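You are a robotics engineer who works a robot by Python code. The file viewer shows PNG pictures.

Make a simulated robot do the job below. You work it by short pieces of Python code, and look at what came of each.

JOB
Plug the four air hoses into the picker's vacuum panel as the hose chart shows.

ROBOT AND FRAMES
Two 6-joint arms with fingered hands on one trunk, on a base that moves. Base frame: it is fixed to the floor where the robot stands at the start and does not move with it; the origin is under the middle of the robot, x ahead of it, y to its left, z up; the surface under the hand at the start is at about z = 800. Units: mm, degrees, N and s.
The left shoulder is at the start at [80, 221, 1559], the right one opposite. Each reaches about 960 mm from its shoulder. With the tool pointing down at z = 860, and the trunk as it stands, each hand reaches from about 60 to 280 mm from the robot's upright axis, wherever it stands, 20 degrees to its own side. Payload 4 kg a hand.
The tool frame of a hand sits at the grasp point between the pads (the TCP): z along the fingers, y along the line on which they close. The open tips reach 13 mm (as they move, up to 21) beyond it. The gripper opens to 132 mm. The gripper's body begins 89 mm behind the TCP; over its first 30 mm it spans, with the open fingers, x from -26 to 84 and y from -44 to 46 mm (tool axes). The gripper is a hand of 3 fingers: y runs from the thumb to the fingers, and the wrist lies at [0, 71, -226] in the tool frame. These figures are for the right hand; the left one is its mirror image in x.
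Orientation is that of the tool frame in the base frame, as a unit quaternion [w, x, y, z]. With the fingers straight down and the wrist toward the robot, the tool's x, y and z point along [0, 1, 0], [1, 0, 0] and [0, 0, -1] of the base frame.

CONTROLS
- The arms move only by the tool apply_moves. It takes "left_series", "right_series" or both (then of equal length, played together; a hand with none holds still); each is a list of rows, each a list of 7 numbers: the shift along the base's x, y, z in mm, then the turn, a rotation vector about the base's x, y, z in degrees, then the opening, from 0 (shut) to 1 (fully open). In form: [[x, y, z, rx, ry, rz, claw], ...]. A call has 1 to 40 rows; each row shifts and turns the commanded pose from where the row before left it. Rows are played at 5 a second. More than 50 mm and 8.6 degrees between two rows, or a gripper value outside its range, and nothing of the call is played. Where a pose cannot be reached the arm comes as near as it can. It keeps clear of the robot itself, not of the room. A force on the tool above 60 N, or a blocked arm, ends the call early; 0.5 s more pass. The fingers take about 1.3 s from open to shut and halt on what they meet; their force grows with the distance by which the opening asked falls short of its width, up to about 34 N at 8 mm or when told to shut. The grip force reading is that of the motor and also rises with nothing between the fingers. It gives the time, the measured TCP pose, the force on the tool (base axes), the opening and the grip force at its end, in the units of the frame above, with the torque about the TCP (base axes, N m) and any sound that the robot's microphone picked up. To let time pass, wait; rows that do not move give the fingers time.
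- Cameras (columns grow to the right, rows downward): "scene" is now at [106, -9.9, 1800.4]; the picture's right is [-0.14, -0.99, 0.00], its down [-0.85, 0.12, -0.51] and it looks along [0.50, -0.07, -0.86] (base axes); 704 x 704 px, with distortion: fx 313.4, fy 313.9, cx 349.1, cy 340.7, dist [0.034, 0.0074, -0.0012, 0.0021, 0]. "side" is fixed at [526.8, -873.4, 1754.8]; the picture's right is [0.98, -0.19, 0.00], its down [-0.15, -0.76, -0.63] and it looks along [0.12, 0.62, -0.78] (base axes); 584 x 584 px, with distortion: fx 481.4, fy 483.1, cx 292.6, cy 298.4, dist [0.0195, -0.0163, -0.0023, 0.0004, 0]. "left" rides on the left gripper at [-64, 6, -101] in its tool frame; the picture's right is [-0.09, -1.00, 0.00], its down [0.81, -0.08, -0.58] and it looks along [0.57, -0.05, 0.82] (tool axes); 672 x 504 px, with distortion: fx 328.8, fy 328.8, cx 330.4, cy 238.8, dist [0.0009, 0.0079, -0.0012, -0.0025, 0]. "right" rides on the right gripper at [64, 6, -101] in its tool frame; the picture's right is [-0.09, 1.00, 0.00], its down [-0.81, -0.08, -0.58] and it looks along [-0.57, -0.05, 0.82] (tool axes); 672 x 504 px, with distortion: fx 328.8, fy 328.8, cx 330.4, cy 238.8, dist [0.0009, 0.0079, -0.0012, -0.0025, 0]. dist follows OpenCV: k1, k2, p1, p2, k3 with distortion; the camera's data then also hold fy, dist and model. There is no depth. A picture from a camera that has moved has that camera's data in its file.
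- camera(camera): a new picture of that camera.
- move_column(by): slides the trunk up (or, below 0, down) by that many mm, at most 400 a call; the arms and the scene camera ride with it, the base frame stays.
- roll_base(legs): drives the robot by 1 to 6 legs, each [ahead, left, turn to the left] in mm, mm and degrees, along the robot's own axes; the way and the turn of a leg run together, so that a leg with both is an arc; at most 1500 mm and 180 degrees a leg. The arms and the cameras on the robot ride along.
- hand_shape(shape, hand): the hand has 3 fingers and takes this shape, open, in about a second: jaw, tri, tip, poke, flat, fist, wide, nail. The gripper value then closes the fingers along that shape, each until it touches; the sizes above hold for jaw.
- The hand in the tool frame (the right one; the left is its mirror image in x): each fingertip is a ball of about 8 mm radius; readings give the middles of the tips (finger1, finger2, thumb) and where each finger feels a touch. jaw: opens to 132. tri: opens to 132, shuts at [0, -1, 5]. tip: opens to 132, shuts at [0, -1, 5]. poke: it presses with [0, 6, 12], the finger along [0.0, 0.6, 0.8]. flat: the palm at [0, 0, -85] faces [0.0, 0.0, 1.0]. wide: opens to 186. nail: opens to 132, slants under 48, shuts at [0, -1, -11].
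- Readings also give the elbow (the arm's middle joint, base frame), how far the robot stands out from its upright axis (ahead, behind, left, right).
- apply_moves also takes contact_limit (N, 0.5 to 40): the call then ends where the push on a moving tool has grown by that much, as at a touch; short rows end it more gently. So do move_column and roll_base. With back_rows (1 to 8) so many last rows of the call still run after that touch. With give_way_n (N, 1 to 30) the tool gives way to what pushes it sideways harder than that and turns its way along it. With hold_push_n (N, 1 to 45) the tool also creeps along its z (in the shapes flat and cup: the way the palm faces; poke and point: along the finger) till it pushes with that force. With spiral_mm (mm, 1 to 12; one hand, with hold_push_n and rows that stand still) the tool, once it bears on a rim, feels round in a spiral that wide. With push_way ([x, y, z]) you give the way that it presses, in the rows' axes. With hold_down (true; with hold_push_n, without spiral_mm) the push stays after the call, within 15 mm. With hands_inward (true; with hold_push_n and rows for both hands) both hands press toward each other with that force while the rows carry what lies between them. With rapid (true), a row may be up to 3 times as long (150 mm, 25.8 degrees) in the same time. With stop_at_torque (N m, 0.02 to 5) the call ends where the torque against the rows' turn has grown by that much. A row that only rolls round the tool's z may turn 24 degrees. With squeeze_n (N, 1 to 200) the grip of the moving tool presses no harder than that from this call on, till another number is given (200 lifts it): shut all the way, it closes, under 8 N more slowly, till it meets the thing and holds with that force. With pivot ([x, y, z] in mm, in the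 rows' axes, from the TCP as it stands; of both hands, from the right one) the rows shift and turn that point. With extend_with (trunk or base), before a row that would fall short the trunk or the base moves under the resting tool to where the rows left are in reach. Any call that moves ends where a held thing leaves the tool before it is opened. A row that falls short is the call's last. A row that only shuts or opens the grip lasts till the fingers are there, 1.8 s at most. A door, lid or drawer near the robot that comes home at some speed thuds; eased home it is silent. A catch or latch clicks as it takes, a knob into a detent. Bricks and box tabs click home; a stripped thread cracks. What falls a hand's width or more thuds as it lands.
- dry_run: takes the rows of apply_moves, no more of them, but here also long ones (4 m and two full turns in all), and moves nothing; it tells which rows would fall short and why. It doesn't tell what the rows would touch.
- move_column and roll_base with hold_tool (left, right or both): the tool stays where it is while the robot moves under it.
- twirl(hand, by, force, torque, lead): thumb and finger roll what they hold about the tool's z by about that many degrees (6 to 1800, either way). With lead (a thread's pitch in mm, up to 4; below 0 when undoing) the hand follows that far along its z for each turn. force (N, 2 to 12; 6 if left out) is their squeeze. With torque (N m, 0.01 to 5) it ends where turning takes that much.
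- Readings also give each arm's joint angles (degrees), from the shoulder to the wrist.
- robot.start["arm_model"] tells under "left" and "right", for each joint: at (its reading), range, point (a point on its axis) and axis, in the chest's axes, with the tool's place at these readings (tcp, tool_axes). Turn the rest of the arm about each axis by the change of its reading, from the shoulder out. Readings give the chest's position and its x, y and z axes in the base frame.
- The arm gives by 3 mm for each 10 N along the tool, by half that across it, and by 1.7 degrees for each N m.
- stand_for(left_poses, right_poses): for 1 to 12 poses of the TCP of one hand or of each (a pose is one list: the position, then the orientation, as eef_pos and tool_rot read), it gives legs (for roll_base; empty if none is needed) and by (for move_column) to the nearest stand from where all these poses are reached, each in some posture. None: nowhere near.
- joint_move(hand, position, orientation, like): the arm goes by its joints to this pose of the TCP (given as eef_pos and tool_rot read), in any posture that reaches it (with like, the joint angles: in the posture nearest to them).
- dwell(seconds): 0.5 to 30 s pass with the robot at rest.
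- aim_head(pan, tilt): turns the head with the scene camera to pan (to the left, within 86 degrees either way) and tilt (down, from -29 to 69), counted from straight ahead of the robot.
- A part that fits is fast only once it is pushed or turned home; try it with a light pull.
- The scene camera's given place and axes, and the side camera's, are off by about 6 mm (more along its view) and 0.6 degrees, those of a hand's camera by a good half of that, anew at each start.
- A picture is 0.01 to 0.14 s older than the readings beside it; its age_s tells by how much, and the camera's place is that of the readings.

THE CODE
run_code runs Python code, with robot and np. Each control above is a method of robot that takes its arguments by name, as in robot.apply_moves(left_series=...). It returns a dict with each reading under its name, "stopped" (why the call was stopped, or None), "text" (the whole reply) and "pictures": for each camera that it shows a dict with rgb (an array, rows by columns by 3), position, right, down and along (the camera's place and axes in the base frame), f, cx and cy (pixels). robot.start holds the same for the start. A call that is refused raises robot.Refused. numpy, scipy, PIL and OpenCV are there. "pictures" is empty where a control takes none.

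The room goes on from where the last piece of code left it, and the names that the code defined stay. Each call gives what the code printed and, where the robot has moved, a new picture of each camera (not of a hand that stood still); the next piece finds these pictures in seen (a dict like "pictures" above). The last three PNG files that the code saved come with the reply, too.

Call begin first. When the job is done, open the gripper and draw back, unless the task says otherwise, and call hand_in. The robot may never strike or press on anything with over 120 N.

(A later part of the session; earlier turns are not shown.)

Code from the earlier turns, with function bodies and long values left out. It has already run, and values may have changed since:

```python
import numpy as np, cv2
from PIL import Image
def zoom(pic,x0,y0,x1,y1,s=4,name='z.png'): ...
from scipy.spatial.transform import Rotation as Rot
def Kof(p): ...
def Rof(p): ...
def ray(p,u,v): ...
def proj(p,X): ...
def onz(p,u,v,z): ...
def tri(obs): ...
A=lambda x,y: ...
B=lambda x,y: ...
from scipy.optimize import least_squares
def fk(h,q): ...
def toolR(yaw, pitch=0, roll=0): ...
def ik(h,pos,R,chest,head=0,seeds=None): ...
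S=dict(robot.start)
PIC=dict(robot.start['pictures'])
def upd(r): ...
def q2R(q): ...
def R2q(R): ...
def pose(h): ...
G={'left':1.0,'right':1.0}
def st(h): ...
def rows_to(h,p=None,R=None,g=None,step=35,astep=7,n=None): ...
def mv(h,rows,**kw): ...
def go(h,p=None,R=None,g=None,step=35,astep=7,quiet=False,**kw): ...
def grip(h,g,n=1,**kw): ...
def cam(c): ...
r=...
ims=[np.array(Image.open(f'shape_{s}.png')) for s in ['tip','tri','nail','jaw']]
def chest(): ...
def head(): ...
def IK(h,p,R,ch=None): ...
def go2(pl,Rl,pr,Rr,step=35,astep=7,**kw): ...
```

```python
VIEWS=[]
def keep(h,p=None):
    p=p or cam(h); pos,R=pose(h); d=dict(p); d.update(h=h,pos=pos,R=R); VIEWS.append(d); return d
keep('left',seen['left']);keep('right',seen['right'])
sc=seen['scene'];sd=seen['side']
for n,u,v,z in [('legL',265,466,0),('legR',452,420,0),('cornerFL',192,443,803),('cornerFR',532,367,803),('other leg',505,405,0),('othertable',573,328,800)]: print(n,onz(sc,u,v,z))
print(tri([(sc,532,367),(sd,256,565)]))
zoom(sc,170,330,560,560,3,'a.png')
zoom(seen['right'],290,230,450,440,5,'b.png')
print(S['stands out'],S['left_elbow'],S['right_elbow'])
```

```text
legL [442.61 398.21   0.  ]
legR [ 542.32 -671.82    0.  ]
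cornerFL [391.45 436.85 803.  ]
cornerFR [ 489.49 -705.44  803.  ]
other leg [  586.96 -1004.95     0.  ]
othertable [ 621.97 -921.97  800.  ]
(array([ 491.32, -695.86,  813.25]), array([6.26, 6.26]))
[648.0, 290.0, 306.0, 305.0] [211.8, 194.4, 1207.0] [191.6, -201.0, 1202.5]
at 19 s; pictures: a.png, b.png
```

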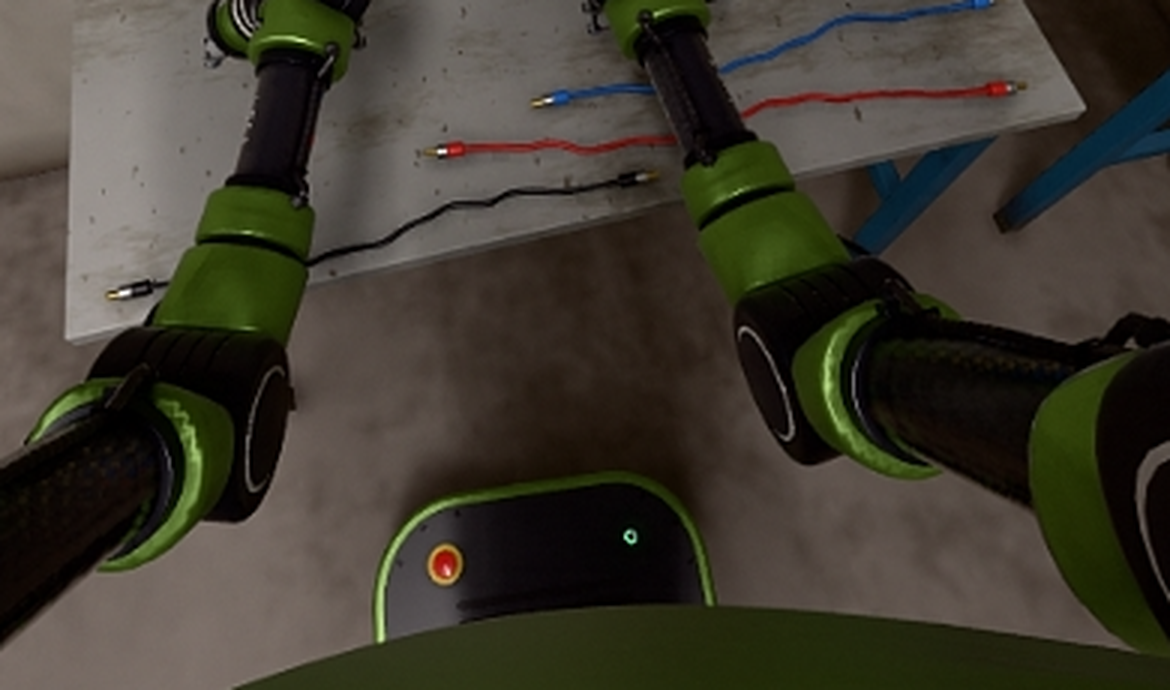

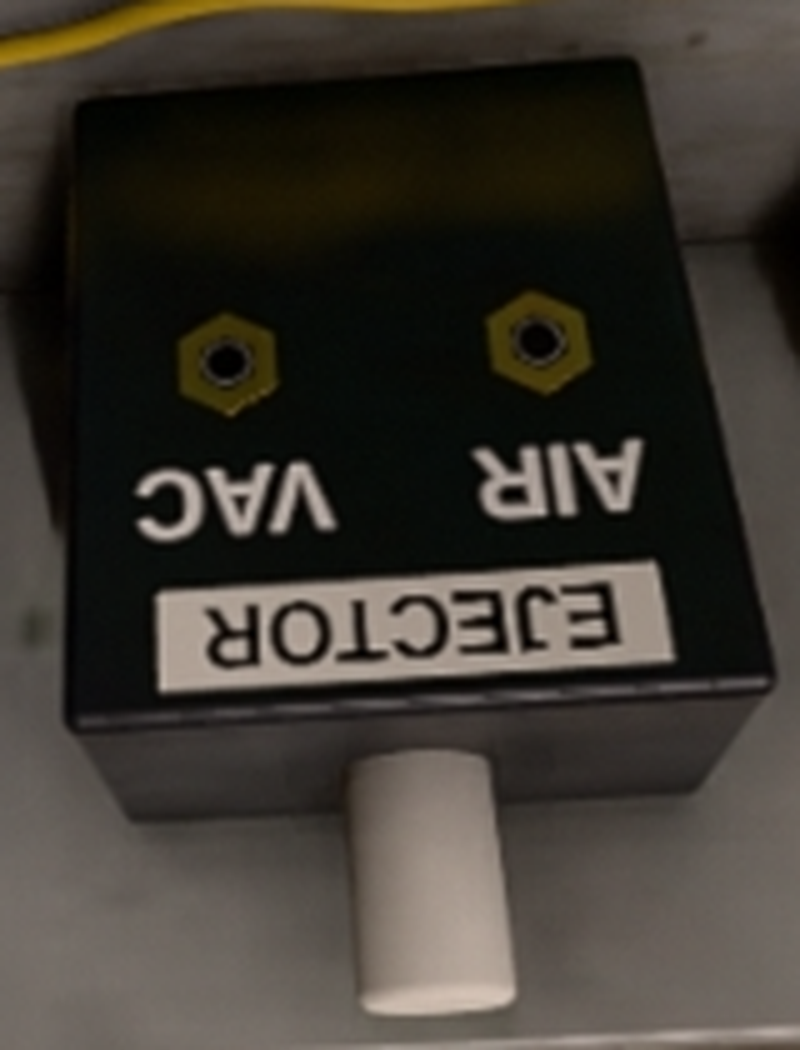

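```python
upd(robot.move_column(by=-110,hold_tool='both')); st('left');st('right'); print(S['chest position'])
print(IK('right',[575,-95,860],toolR(185,0)))
go2([620,260,950],toolR(-5,20),[575,-95,880],toolR(185,0))
keep('left');keep('right')
go('right',[585,-95,850],toolR(185,0))
v=keep('right')
```

```text
left pos [618.5 199.9 952.1] yaw 5.1 z [ 0.34  0.03 -0.94] F [-0.1, -0.5, 0.1] T [0.0, -0.03, 0.01] w 131.9 ff 0.0 q [-11.9, 15.4, 0.0, 92.1, -44.4, -98.8, -76.3] stop None
right pos [ 617.6 -199.5  951.5] yaw -174.8 z [ 0.34  0.03 -0.94] F [0.5, -0.6, 0.0] T [-0.01, 0.0, 0.0] w 131.7 ff 0.0 q [-10.7, 13.3, 0.0, 95.0, -41.7, -92.1, -85.1] stop None
[4.6, -0.6, 1449.9]
[array([ -22.,   24.,   66.,  -39., -101.,  -77.]), array([-22.,  24.,  66., 141., 101., 103.])]
left pos [621.  258.8 948.2] yaw -4.8 z [ 0.34 -0.03 -0.94] F [0.6, 0.1, -0.4] T [-0.02, -0.02, 0.03] w 131.9 ff 0.0 q [-3.2, 12.6, 0.0, 95.5, -39.3, -87.5, -90.0] stop None
right pos [579.  -96.3 879.3] yaw -175.1 z [ 0. -0. -1.] F [0.2, -0.2, -0.6] T [-0.01, 0.04, 0.0] w 131.7 ff 0.0 q [-21.8, 23.2, 0.0, 70.7, -39.5, -103.7, -79.2] stop None
right pos [581.7 -94.4 852.1] yaw -175.1 z [-0.    0.01 -1.  ] F [-0.2, 0.1, -0.8] T [0.01, -0.02, 0.03] w 131.7 ff 0.0 q [-21.6, 24.5, 0.0, 64.2, -38.5, -99.5, -76.1] stop None
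at 25 s; pictures: scene, right, left, side
```

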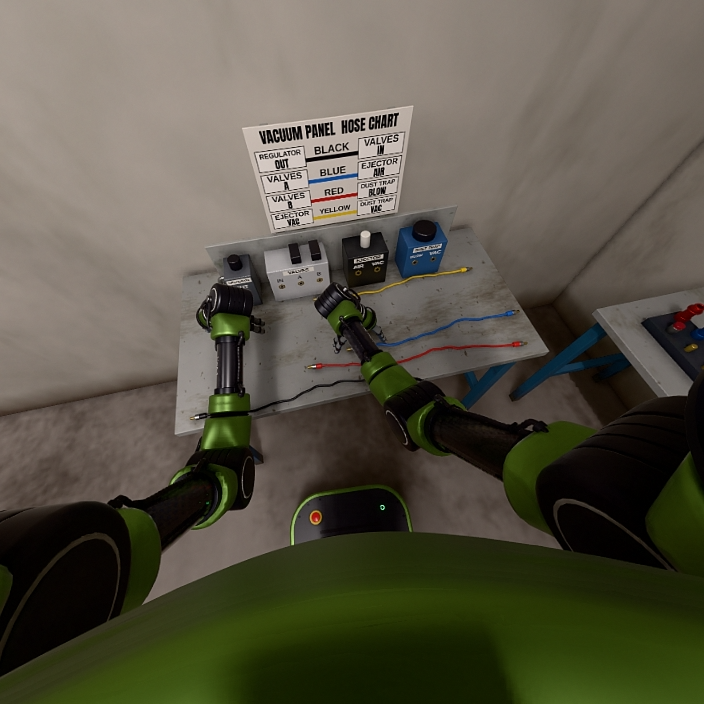

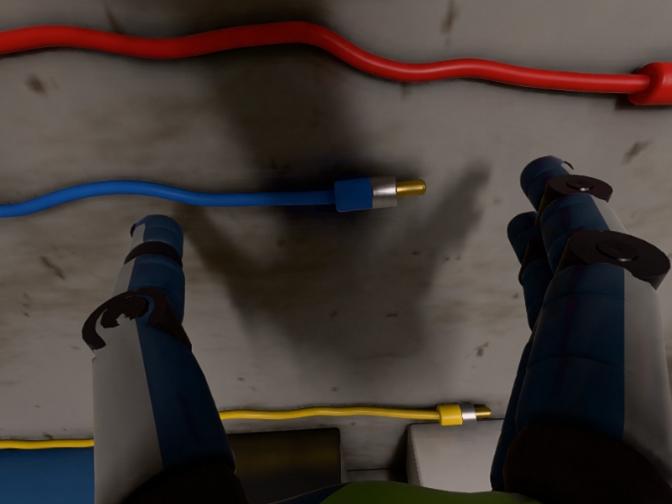

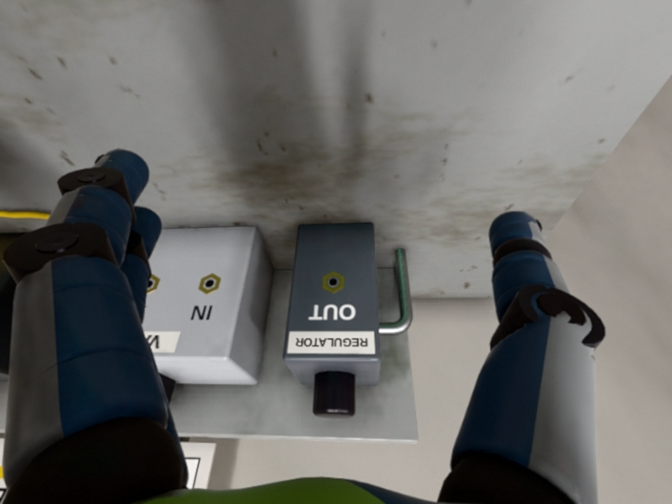

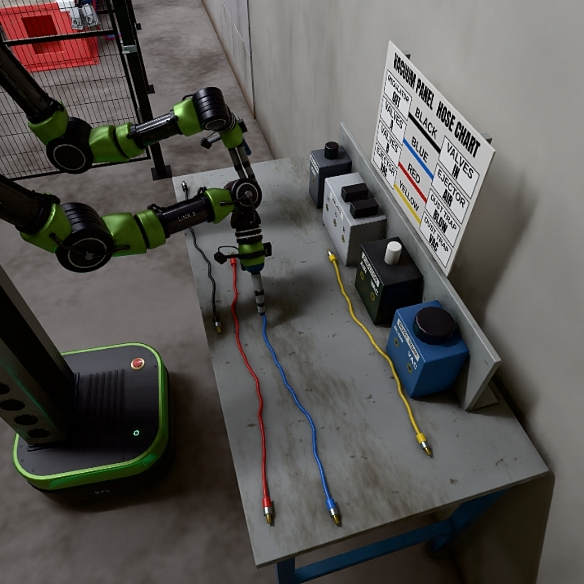

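```python
upd(robot.dwell(seconds=0.5)); st('right')
v=keep('right')
zoom(v,320,160,440,230,10,'a.png')
v0=[x for x in VIEWS if x['h']=='right'][1]
zoom(v0,320,120,440,190,10,'b.png')
print(v0['position'],v['position'])
```

```text
right pos [583.4 -94.4 851.5] yaw -175.1 z [-0.  0. -1.] F [0.2, 1.0, -0.1] T [-0.02, -0.03, -0.02] w 131.7 ff 0.1 q [-21.6, 24.6, 0.0, 64.1, -38.5, -99.5, -76.1] stop None
[513.5 -93.7 980.7] [518.9 -93.3 953.2]
at 25 s; pictures: scene, side, a.png, b.png
```

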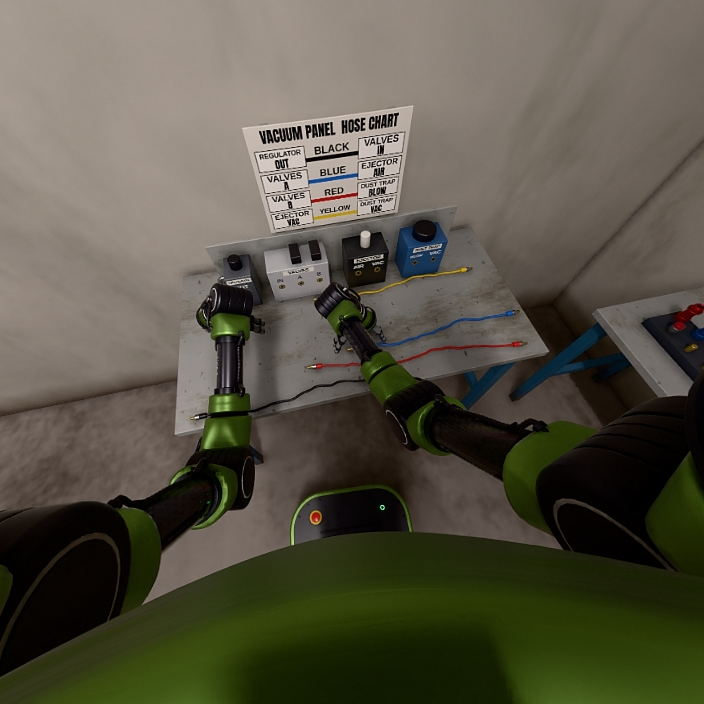

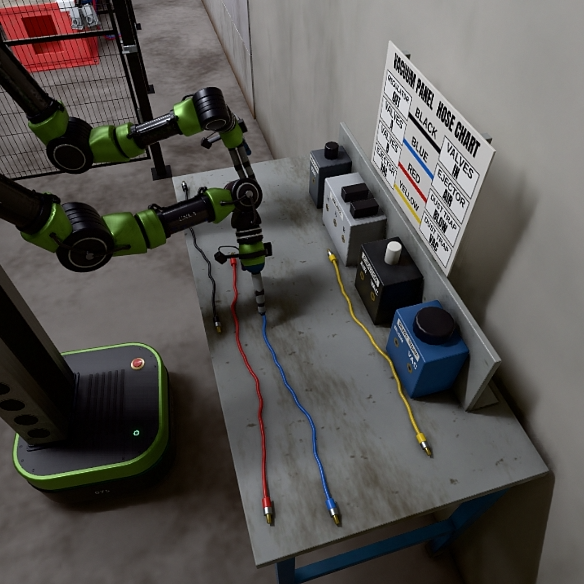

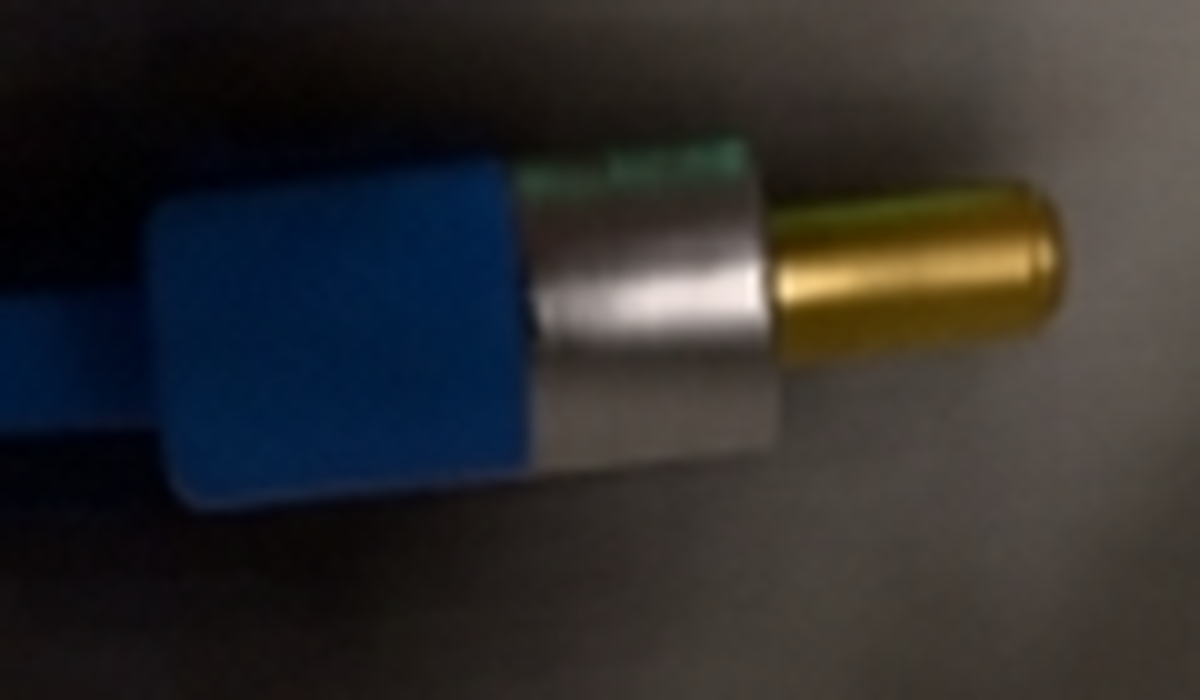

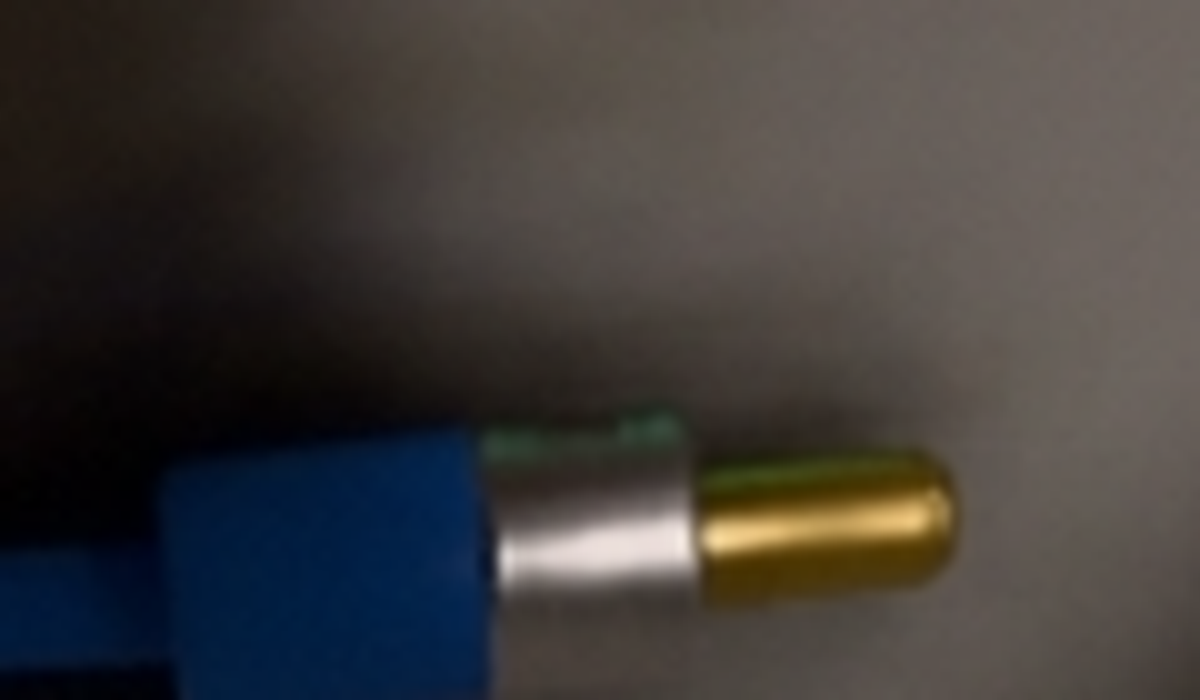

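```python
def Z(p,x0,y0,s): return lambda x,y:(p,x0+x/s-.5,y0+y/s-.5)
A=Z(v,320,160,10);B=Z(v0,320,120,10)
print(tri([A(1068,258),B(962,515)]),tri([A(158,360),B(168,605)]))
r0=VIEWS[1]
for z in [805,808,812]:
    pts=[onz(*A(*a),z) for a in [(1068,258),(765,290),(520,315),(158,360),(340,170),(355,492),(900,192),(912,350)]]
    print(z,pts[0],[round(np.linalg.norm(p-pts[0]),1) for p in pts[1:4]],np.linalg.norm(pts[4]-pts[5])*0.93,np.linalg.norm(pts[6]-pts[7])*.93)
print(tri([(r0,546,-2+0),(v,373,193)]))
print(tri([(r0,511,224),(v,440,413)]))
print(tri([(VIEWS[0],150,198),(v,492,411)]))
print(tri([(robot.start['pictures']['right'],159,87),(sd,219,333)]))
```

```text
(array([588.74, -47.28, 809.52]), array([0.01, 0.01])) (array([593.91, -91.24, 809.5 ]), array([0.24, 0.24]))
805 [590.94 -45.84 805.  ] [np.float64(14.9), np.float64(27.1), np.float64(45.4)] 16.756632004017014 8.182265916599842
808 [589.48 -46.81 808.  ] [np.float64(14.6), np.float64(26.6), np.float64(44.5)] 16.41742892701263 8.01663300330834
812 [587.54 -48.09 812.  ] [np.float64(14.2), np.float64(25.9), np.float64(43.2)] 15.965158157673379 7.795789118919704
(array([597.17, -71.22, 805.58]), array([2.32, 2.32]))
(array([803.88,   0.62, 810.94]), array([2.37, 2.37]))
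(array([800.42,  43.54, 808.19]), array([0.76, 0.76]))
(array([ 484.06, -187.27,  804.57]), array([4.21, 4.21]))
at 25 s; pictures: none, as the robot has not moved
```

```python
def settle(h,p,R=None,tol=0.6,n=3,**kw):
    for i in range(n):
        upd(robot.dwell(seconds=0.5))
        p0,R0=pose(h)
        e=np.linalg.norm(np.array(p)-p0); a=0 if R is None else np.linalg.norm(Rot.from_matrix(R@R0.T).as_rotvec(degrees=True))
        if e<tol and a<0.4: break
        go(h,p,R,quiet=True,**kw)
    st(h)
go('right',[583,-95,900],quiet=True)
go2([540,220,960],toolR(5,25),[540,-180,940],toolR(185,-25))
upd(robot.roll_base(legs=[[180,-150,0]]))
print(S['robot x, y, heading'],S['stopped']);st('left');st('right')
```

```text
left pos [536.3 219.4 958.9] yaw 4.5 z [ 0.42  0.04 -0.91] F [0.0, -0.6, 1.0] T [0.01, -0.04, 0.02] w 131.9 ff 0.1 q [-12.4, 0.6, 0.0, 110.6, -46.1, -97.9, -76.0] stop None
right pos [ 538.3 -178.2  940.6] yaw -174.9 z [ 0.42  0.04 -0.91] F [0.2, 0.4, 0.2] T [0.0, -0.01, -0.02] w 131.7 ff 0.0 q [-16.5, -0.6, 0.0, 108.7, -44.0, -92.0, -77.5] stop None
[178.9, -145.7, 0.3] None
left pos [714.1  76.5 959.1] yaw 5.1 z [ 0.42  0.04 -0.91] F [0.5, 0.4, 0.2] T [0.0, 0.02, -0.01] w 131.9 ff 0.0 q [-12.4, 0.6, 0.0, 110.7, -46.0, -97.9, -76.1] stop None
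right pos [ 718.3 -319.4  940.2] yaw -174.5 z [ 0.42  0.04 -0.91] F [-0.3, -0.7, 0.8] T [0.01, 0.0, 0.0] w 131.7 ff 0.1 q [-16.5, -0.6, 0.0, 108.8, -44.1, -92.1, -77.5] stop None
at 30 s; pictures: scene, right, left, side
```

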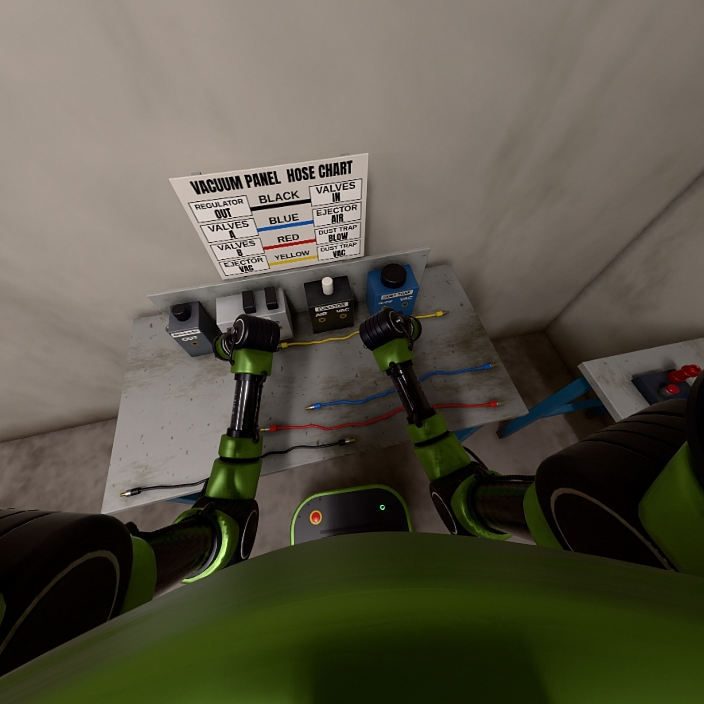

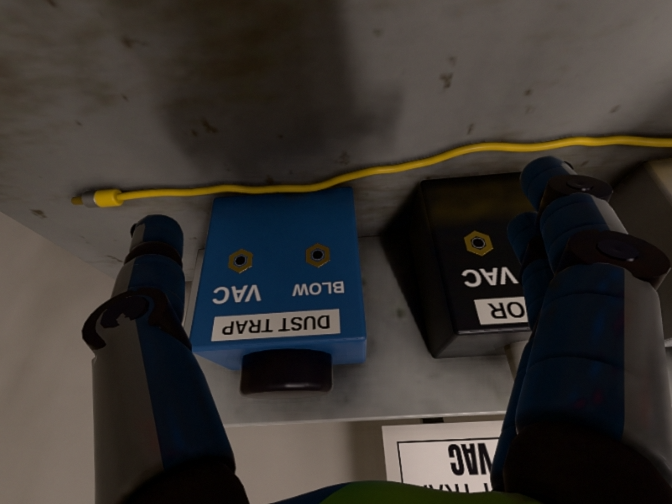

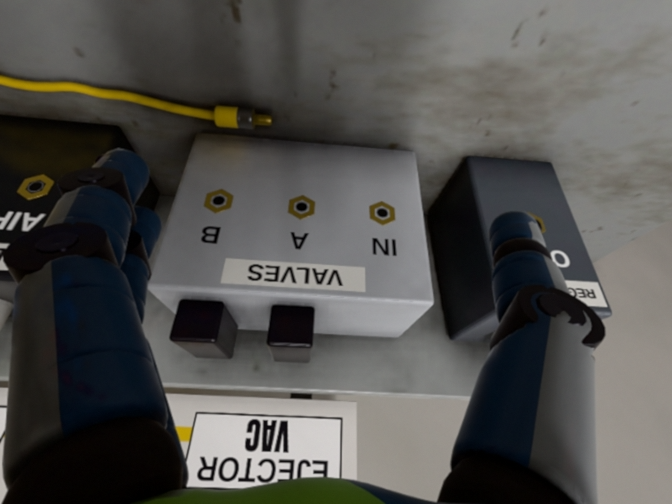

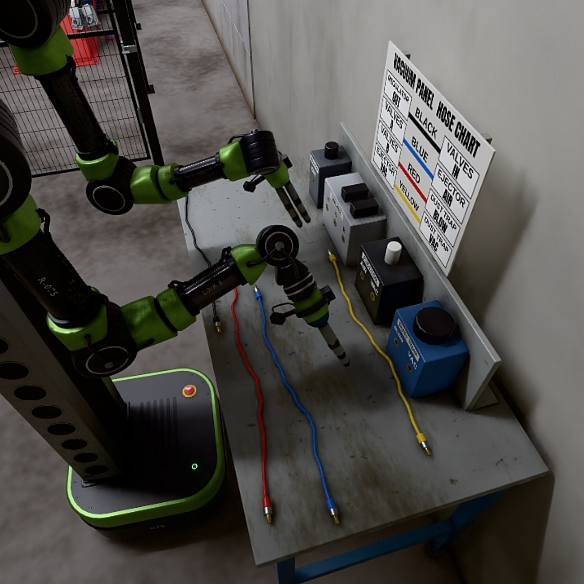

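```python
upd(robot.dwell(seconds=0.5));keep('left');keep('right')
RP=[([790,-385,885],185,-30),([780,-390,880],185,-3),([760,-440,890],212,-20),([760,-300,885],160,-20),([740,-260,890],212,-40),([775,-190,885],185,-12)]
LP=[([750,60,885],5,30),([745,60,885],5,8),([720,0,890],30,20),([720,130,890],-22,20),([710,190,900],25,35),([740,200,885],5,12)]
for (a,b) in zip(LP,RP):
    print(IK('left',a[0],toolR(a[1],a[2]))[:1],IK('right',b[0],toolR(b[1],b[2]))[:1])
```

```text
[array([-14.,   3.,  94., -47., -86., -61.])] [array([ -5.,   5.,  91., -43., -73., -74.])]
[array([ -11.,   14.,   84.,  -41., -100.,  -78.])] [array([ -5.,  20.,  76., -40., -92., -91.])]
[] [array([   8.,    3.,   97.,  -22.,  -62., -119.])]
[array([   3.,   -2.,  103.,  -31.,  -69., -104.])] [array([ -19.,   15.,   80.,  -44., -106.,  -52.])]
[array([ -1.,  -2., 100., -50., -88., -54.])] [array([-15.,  -7., 102., -37., -53., -80.])]
[array([  6.,  10.,  89., -40., -87., -89.])] [array([-27.,  23.,  71., -41., -99., -68.])]
at 31 s; pictures: scene, side
```

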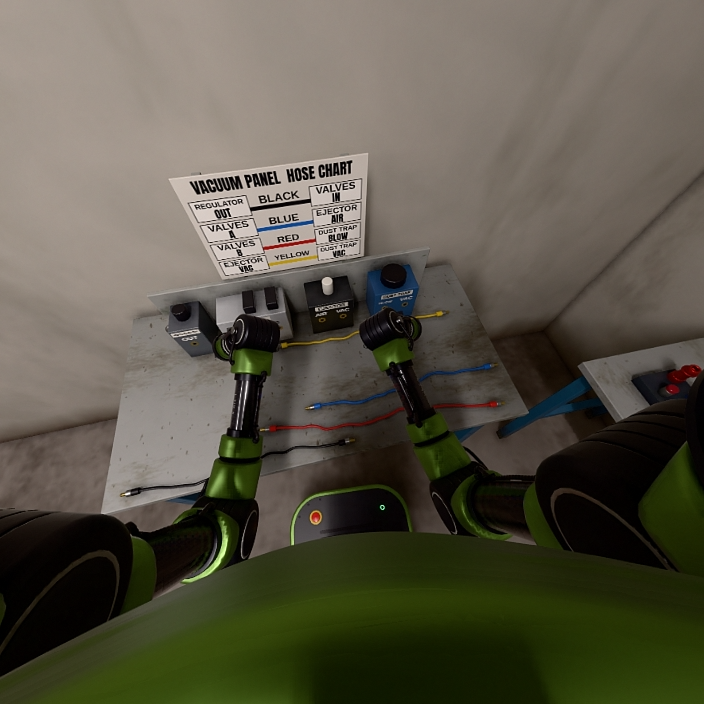

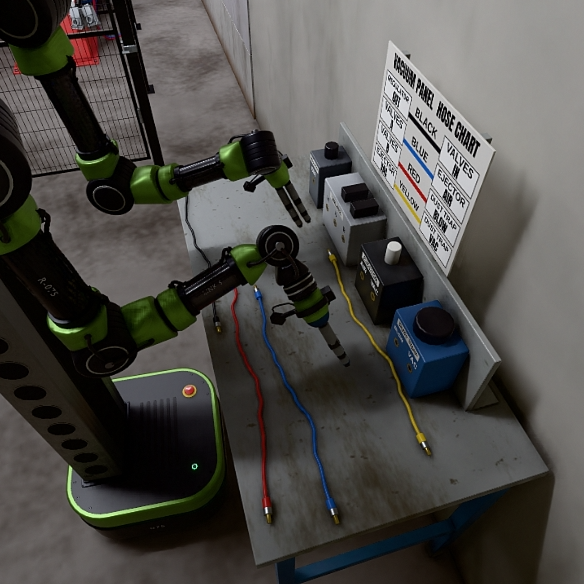

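```python
LP[2]=([720,20,890],22,32)
print(IK('left',LP[2][0],toolR(22,32)))
for (a,b) in zip(LP,RP):
    go2(a[0],toolR(a[1],a[2]),b[0],toolR(b[1],b[2]),step=25,astep=6)
    if S['stopped']: break
    upd(robot.dwell(seconds=0.8)); keep('left');keep('right')
L=[x for x in VIEWS if x['h']=='left'];Rr=[x for x in VIEWS if x['h']=='right']
def sheet(vs,name,cols=3,s=0.7):
    ims=[cv2.resize(x['rgb'] if isinstance(x,dict) else x,None,fx=s,fy=s,interpolation=cv2.INTER_AREA if s<1 else cv2.INTER_CUBIC) for x in vs]
    while len(ims)%cols: ims.append(np.zeros_like(ims[0]))
    Image.fromarray(np.vstack([np.hstack(ims[i:i+cols]) for i in range(0,len(ims),cols)])).save(name)
sheet(L[-6:],'a.png');sheet(Rr[-6:],'b.png')
```

```text
[array([ -24.,    5.,   91.,  -50., -104.,  -42.]), array([-24.,   5.,  91., 130., 104., 138.])]
left pos [752.1  59.2 885.9] yaw 4.7 z [ 0.49  0.05 -0.87] F [0.1, -0.1, 1.0] T [0.0, 0.03, -0.01] w 131.9 ff 0.1 q [-14.4, 2.3, 0.0, 94.9, -47.3, -86.0, -61.6] stop None
right pos [ 791.3 -384.1  883.1] yaw -175.0 z [ 0.49  0.04 -0.87] F [0.9, -0.5, 0.2] T [-0.03, 0.0, 0.01] w 131.7 ff 0.1 q [-5.5, 4.6, 0.0, 91.8, -42.8, -72.9, -73.8] stop None
left pos [742.9  61.  885.3] yaw 5.3 z [ 0.14  0.01 -0.99] F [0.4, 0.5, 0.3] T [-0.03, 0.04, 0.01] w 131.9 ff 0.1 q [-11.0, 13.1, 0.0, 86.0, -41.0, -100.9, -78.6] stop None
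right pos [ 778.6 -391.3  882.3] yaw -175.1 z [ 0.05  0.01 -1.  ] F [0.4, 1.1, 0.1] T [-0.01, 0.02, -0.02] w 131.7 ff 0.1 q [-4.6, 18.5, 0.0, 78.4, -39.7, -92.8, -92.3] stop None
left pos [718.8  21.3 888.4] yaw 21.8 z [ 0.49  0.2  -0.85] F [0.9, -0.6, 0.1] T [0.01, 0.01, -0.01] w 131.9 ff 0.1 q [-24.1, 4.0, 0.0, 92.6, -50.0, -104.4, -42.2] stop None
right pos [ 760.1 -442.2  889.2] yaw -148.1 z [ 0.29  0.17 -0.94] F [-0.2, -0.4, 0.6] T [0.04, -0.01, -0.05] w 131.7 ff 0.0 q [8.3, 2.5, 0.0, 97.7, -22.1, -61.4, -118.5] stop None
left pos [718.5 130.6 891.1] yaw -22.0 z [ 0.32 -0.13 -0.94] F [0.2, 0.0, -0.3] T [0.0, 0.01, 0.0] w 131.9 ff 0.1 q [2.4, -3.1, 0.0, 104.4, -30.6, -68.8, -104.6] stop None
right pos [ 757.4 -297.5  887.7] yaw 160.1 z [ 0.33 -0.12 -0.94] F [-1.2, -0.6, -0.2] T [0.03, -0.02, -0.01] w 131.7 ff 0.1 q [-19.5, 14.3, 0.0, 82.8, -43.9, -106.9, -52.4] stop None
left pos [710.5 191.3 898.3] yaw 25.1 z [ 0.52  0.24 -0.82] F [1.2, 0.1, 0.6] T [-0.04, 0.0, 0.0] w 131.9 ff 0.1 q [-0.8, -2.8, 0.0, 100.8, -50.3, -88.2, -54.4] stop None
right pos [ 742.1 -261.7  889.2] yaw -148.1 z [ 0.54  0.34 -0.77] F [0.4, 0.6, -0.8] T [0.01, -0.01, -0.01] w 131.7 ff 0.0 q [-15.2, -7.7, 0.0, 102.3, -36.7, -52.9, -80.0] stop None
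left pos [741.4 200.1 885.7] yaw 5.0 z [ 0.21  0.01 -0.98] F [1.0, 0.5, 0.0] T [-0.04, 0.01, 0.0] w 131.9 ff 0.1 q [6.1, 9.4, 0.0, 90.5, -39.5, -87.2, -89.7] stop None
right pos [ 774.4 -188.5  882.7] yaw -175.0 z [ 0.21  0.01 -0.98] F [-0.3, -1.4, -0.3] T [-0.02, 0.03, 0.04] w 131.7 ff 0.0 q [-27.7, 21.9, 0.0, 72.6, -41.8, -99.4, -67.6] stop None
at 48 s; pictures: scene, right, left, side, a.png, b.png
```

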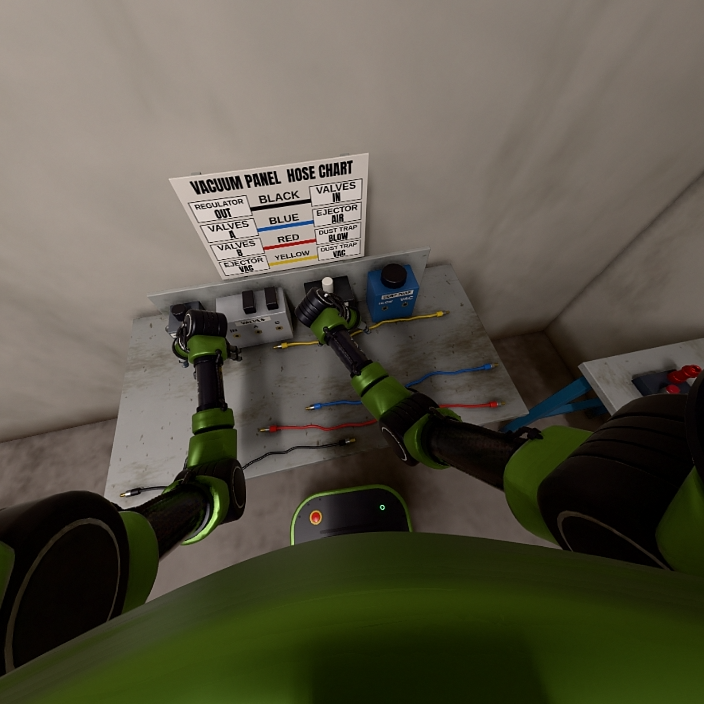

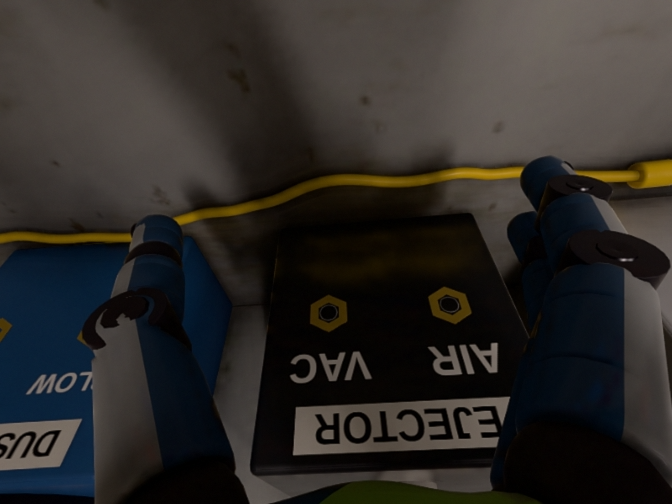

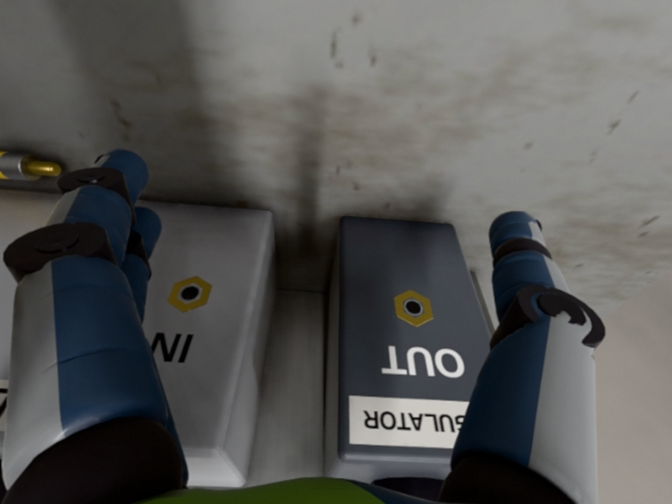

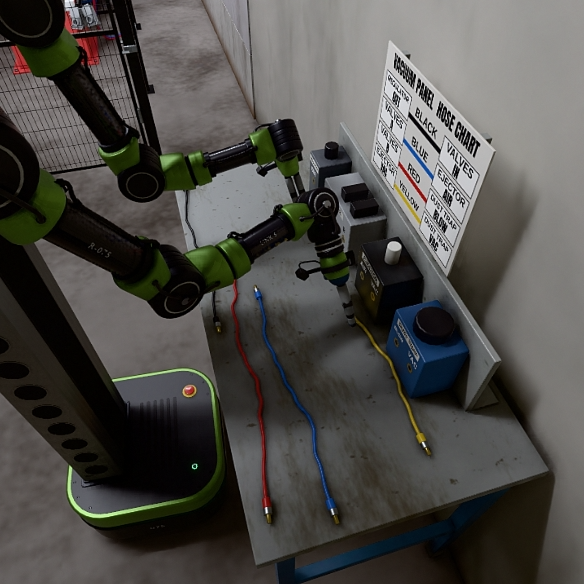

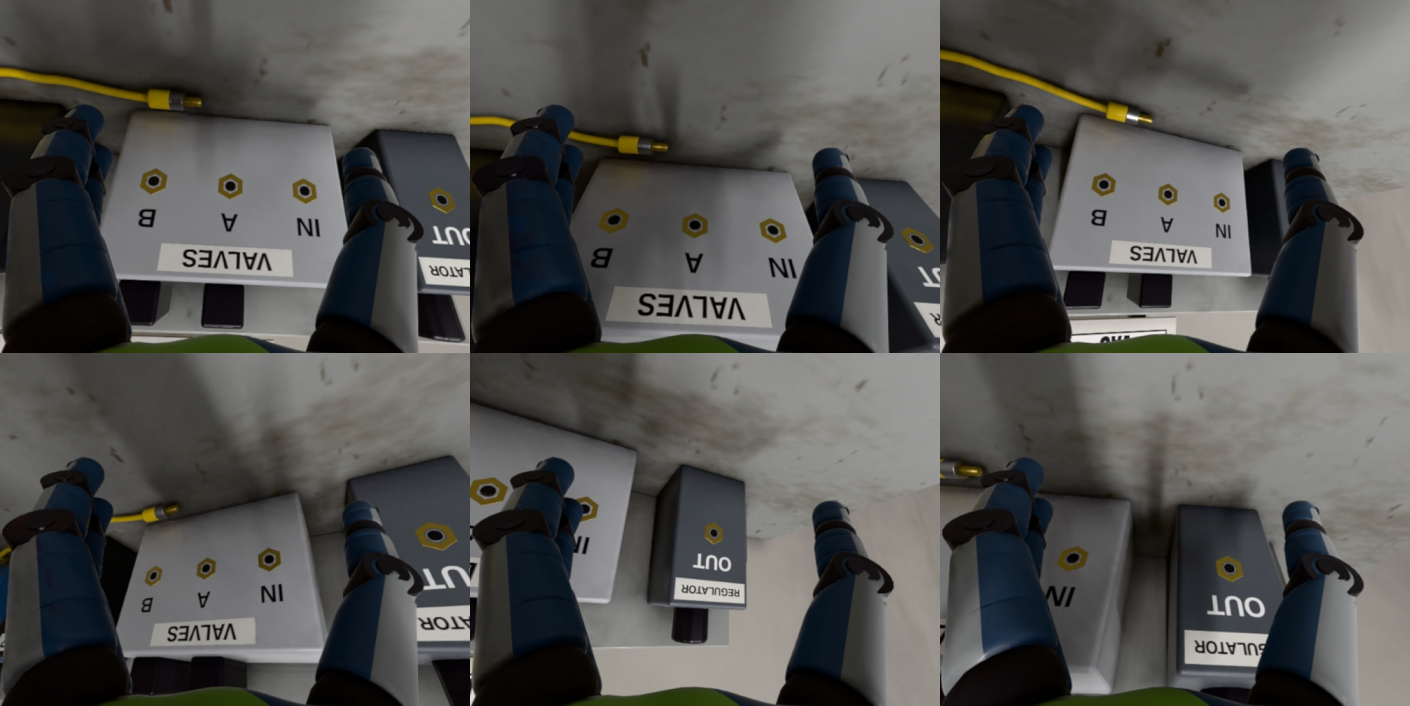

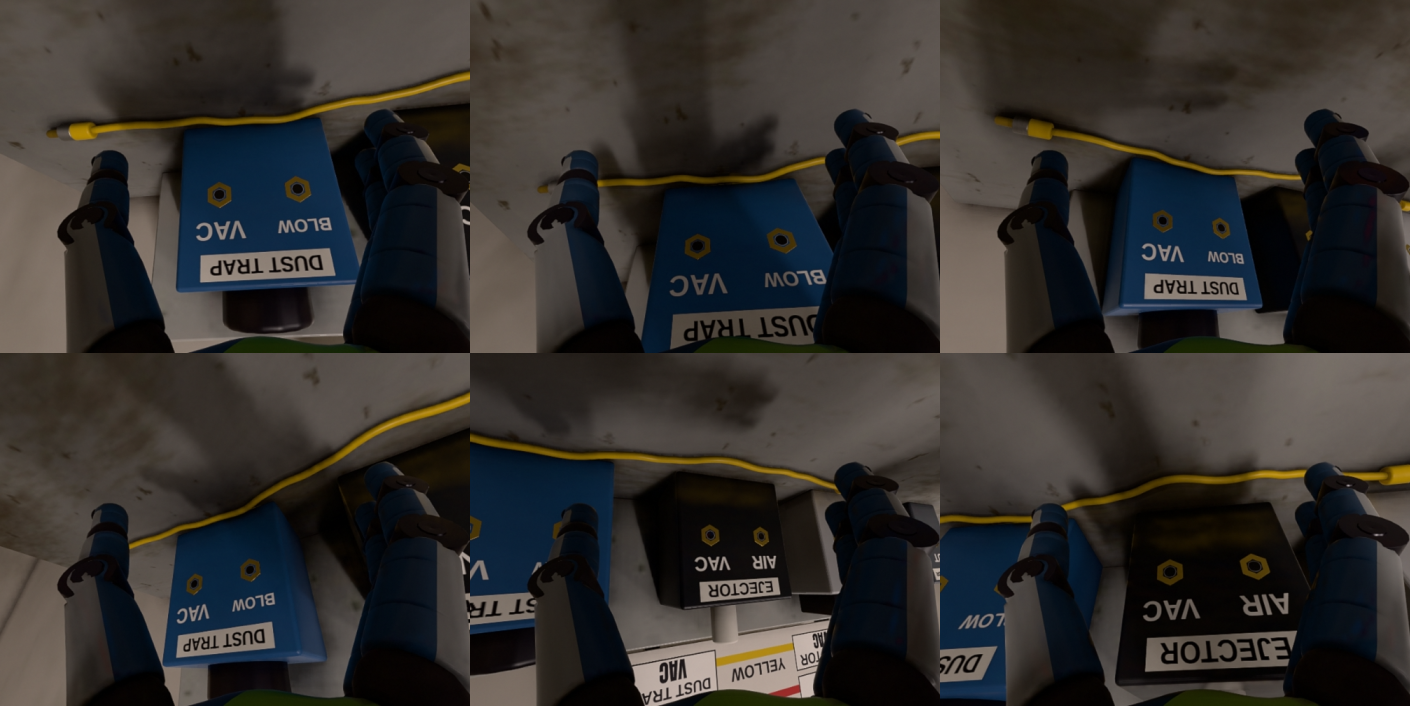

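```python
from scipy import ndimage as ndi
PORT={'OUT':[800,250,880],'IN':[813,120,880],'A':[819,55,880],'B':[825,-10,880],'AIR':[837,-141,880],'eVAC':[843,-208,880],'BLOW':[853,-343,880],'dVAC':[859,-410,880]}
PORT={k:np.array(v,float) for k,v in PORT.items()}
def hexes(img):
    f=cv2.GaussianBlur(img,(0,0),0.6).astype(float)
    r,g,b=f[...,0],f[...,1],f[...,2]
    m=((r+g)/2-b>0.45*(r+g)/2)&(r>35)&(g>0.55*r)&(g<1.15*r)
    lab,n=ndi.label(m); out=[]
    for i,sl in enumerate(ndi.find_objects(lab)):
        c=lab[sl]==i+1
        if c.sum()<60 or max(c.shape)>90: continue
        fl=ndi.binary_fill_holes(c); hole=fl&~c
        if hole.sum()<0.1*fl.sum(): continue
        cy,cx=ndi.center_of_mass(fl); hy,hx=ndi.center_of_mass(hole)
        out.append((cx+sl[1].start,cy+sl[0].start,hx+sl[1].start,hy+sl[0].start,fl.sum(),hole.sum()))
    return out
OBS=[];crops=[]
for i,v in enumerate(VIEWS):
    for hx in hexes(v['rgb']):
        d={k:np.linalg.norm(proj(v,X)-hx[:2]) for k,X in PORT.items()}
        k=min(d,key=d.get)
        if d[k]<35:
            OBS.append((i,k,np.array(hx[:2]),np.array(hx[2:4])))
            c=cv2.getRectSubPix(v['rgb'],(48,48),hx[:2]);c=cv2.resize(c,None,fx=3,fy=3,interpolation=cv2.INTER_CUBIC);cv2.drawMarker(c,(72,72),(255,0,0),0,8);cv2.putText(c,f'{i}{k}',(2,12),0,.45,(255,255,255));crops.append(c)
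print(len(OBS));sheet(crops,'a.png',9,1)
for k in PORT:
    o=[(VIEWS[i],*u) for i,kk,u,_ in OBS if kk==k]
    X,e=tri(o);print(k,X,e)
```

```text
40
OUT [809.21 258.78 873.07] [0.92 1.34 1.7  1.36 1.04 2.45 1.36]
IN [821.15 134.47 873.05] [0.97 0.99 1.62 1.48 1.05 0.8 ]
A [826.76  70.43 873.29] [0.99 1.11 1.74 1.29 0.76 0.78]
B [832.86   6.13 873.44] [0.97 0.35 0.73]
AIR [ 843.53 -125.12  877.48] [0.31 1.48 0.81 0.57]
eVAC [ 852.51 -191.16  876.81] [0.57 2.06 1.61]
BLOW [ 868.08 -326.65  874.82] [1.18 0.27 0.71 1.52 1.19 0.87]
dVAC [ 873.85 -393.49  875.06] [0.48 0.45 1.08 0.71 1.1 ]
at 48 s; pictures: a.png
```

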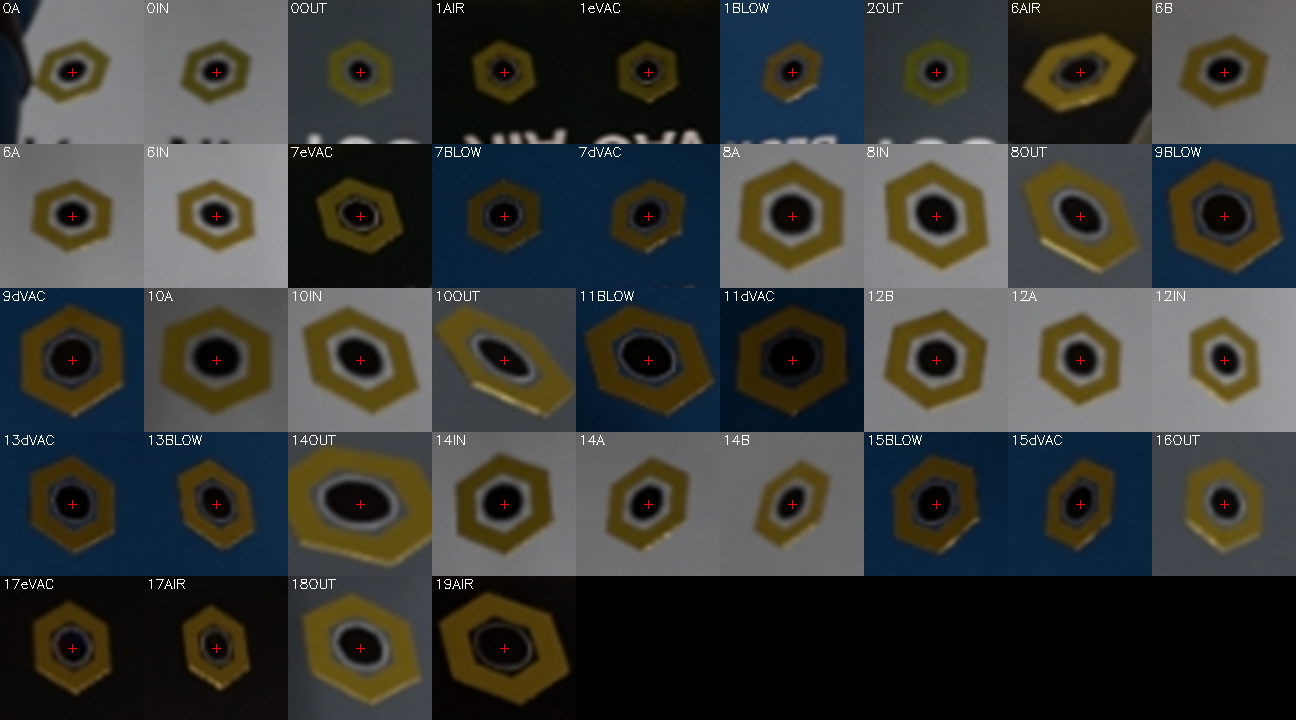

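```python
for k in PORT: PORT[k]=tri([(VIEWS[i],*u) for i,kk,u,_ in OBS if kk==k])[0]
def holec(img,c,area):
    g=cv2.GaussianBlur(img,(0,0),0.5).astype(float).max(2)
    return c
CAL={'left':np.zeros(6),'right':np.zeros(6)}
def cor(v,c=None):
    c=CAL[v['h']] if c is None else c
    Rm=Rof(v); u,_,vt=np.linalg.svd(Rm); Rm=u@vt
    R2=Rm@Rot.from_rotvec(np.radians(c[3:])).as_matrix()
    d=dict(v); d.update(position=v['position']+Rm@c[:3],right=R2[:,0],down=R2[:,1],along=R2[:,2]); return d
def detect(views):
    O=[]
    for i,v in views:
        for hx in hexes(v['rgb']):
            d={k:np.linalg.norm(proj(cor(v),X)-hx[:2]) for k,X in PORT.items()}
            k=min(d,key=d.get)
            if d[k]<15: O.append((i,k,np.array(hx[2:4])))
    return O
OBS=detect(list(enumerate(VIEWS)));print(len(OBS))
names=list(PORT)
def bundle(OBS):
    vi=sorted({o[0] for o in OBS})
    def f(x):
        cal={'left':x[:6],'right':x[6:12]};Pp=x[12:36].reshape(8,3);dv=x[36:].reshape(-1,6)
        cv={i:cor(VIEWS[i],cal[VIEWS[i]['h']]+dv[j]) for j,i in enumerate(vi)}
        r=[(proj(cv[i],Pp[names.index(k)])-u)/0.4 for i,k,u in OBS]
        return np.r_[np.concatenate(r),x[:12]/np.tile([2.5,2.5,2.5,.3,.3,.3],2),(dv/np.array([.5,.5,.5,.1,.1,.1])).ravel()]
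    x0=np.r_[CAL['left'],CAL['right'],np.concatenate([PORT[k] for k in names]),np.zeros(6*len(vi))]
    r=least_squares(f,x0,loss='soft_l1',f_scale=2)
    cov=np.sqrt(np.diag(np.linalg.inv(r.jac.T@r.jac)))
    print('rms px',np.sqrt(np.mean(r.fun[:2*len(OBS)]**2))*.4,'dv',r.x[36:].reshape(-1,6).std(0))
    print(r.x[:6],r.x[6:12],'sd',cov[:12])
    for j,k in enumerate(names): print(k,r.x[12+3*j:15+3*j],cov[12+3*j:15+3*j])
    return r.x
x=bundle(OBS)
CAL['left'],CAL['right']=x[:6],x[6:12]
for j,k in enumerate(names): PORT[k]=x[12+3*j:15+3*j]
Pp=np.array([PORT[k] for k in names]);pf=np.polyfit(Pp[:,1],Pp[:,0],1);print(pf,np.degrees(np.arctan(pf[0])),Pp[:,0]-np.polyval(pf,Pp[:,1]))
```

```text
45
rms px 0.12165693212533835 dv [0.25 0.31 0.22 0.05 0.04 0.01]
[ 1.53  1.44 -5.26 -0.06  0.11  0.01] [-4.2  -1.57 -5.09  0.1   0.1   0.15] sd [1.04 1.19 1.12 0.16 0.15 0.15 1.72 1.37 1.25 0.2  0.18 0.17]
OUT [806.85 261.13 876.56] [1.09 1.1  1.48]
IN [818.96 136.88 876.32] [0.92 1.03 1.36]
A [825.11  72.29 876.29] [0.96 1.01 1.36]
B [831.38   7.72 876.24] [1.07 1.   1.37]
AIR [ 844.61 -127.41  876.  ] [1.33 1.45 1.57]
eVAC [ 852.24 -194.06  875.11] [1.13 1.61 1.44]
BLOW [ 866.21 -330.19  874.33] [0.92 1.66 1.48]
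dVAC [ 872.6  -397.85  874.18] [0.95 1.68 1.54]
[ -0.1  832.57] -5.7337482844615275 [ 0.5   0.13 -0.2  -0.42 -0.75  0.19  0.48  0.08]
at 48 s; pictures: none, as the robot has not moved
```

```python
def view(h):
    p=cam(h);pos,R=pose(h);d=dict(p);d.update(h=h,pos=pos,R=R,tips=np.array(S[h+'_fingertips']));return d
def overlay(v,box,s,name,circles=(),lines=(),gain=1.0,marks=()):
    x0,y0,x1,y1=box
    im=np.array(Image.fromarray(v['rgb']).crop(box).resize((int((x1-x0)*s),int((y1-y0)*s)),Image.LANCZOS)).astype(float)
    im=(255*np.clip(im/255,0,1)**(1/gain)).astype(np.uint8).copy()
    c=cor(v) if 'h' in v else v
    T=lambda uv:tuple(np.round((np.array(uv)+.5-[x0,y0])*s-.5).astype(int).tolist())
    for X,r in circles:
        dd=X-c['position'];dist=np.linalg.norm(dd);dd=dd/dist;a=np.cross(dd,[0.1,0.2,1]);a/=np.linalg.norm(a);b=np.cross(dd,a)
        pts=proj(c,[X+r*(a*np.cos(t)+b*np.sin(t)) for t in np.linspace(0,2*np.pi,30)])
        cv2.polylines(im,[np.array([T(p) for p in pts])],False,(0,255,0),1)
    for Ln in lines:
        pts=proj(c,Ln);cv2.polylines(im,[np.array([T(p) for p in pts])],False,(255,0,255),1)
    for X in marks: cv2.drawMarker(im,T(proj(c,X)),(255,0,0),0,12)
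    if name: Image.fromarray(im).save(name)
    return im
for h,nm in [('left','a.png'),('right','b.png')]:
    v=view(h); tips=v['pos']+v['tips']@v['R'].T
    overlay(v,(80,130,600,290),2.6,nm,[(t,8) for t in tips],gain=1.5)
```

```text
at 48 s; pictures: a.png, b.png
```

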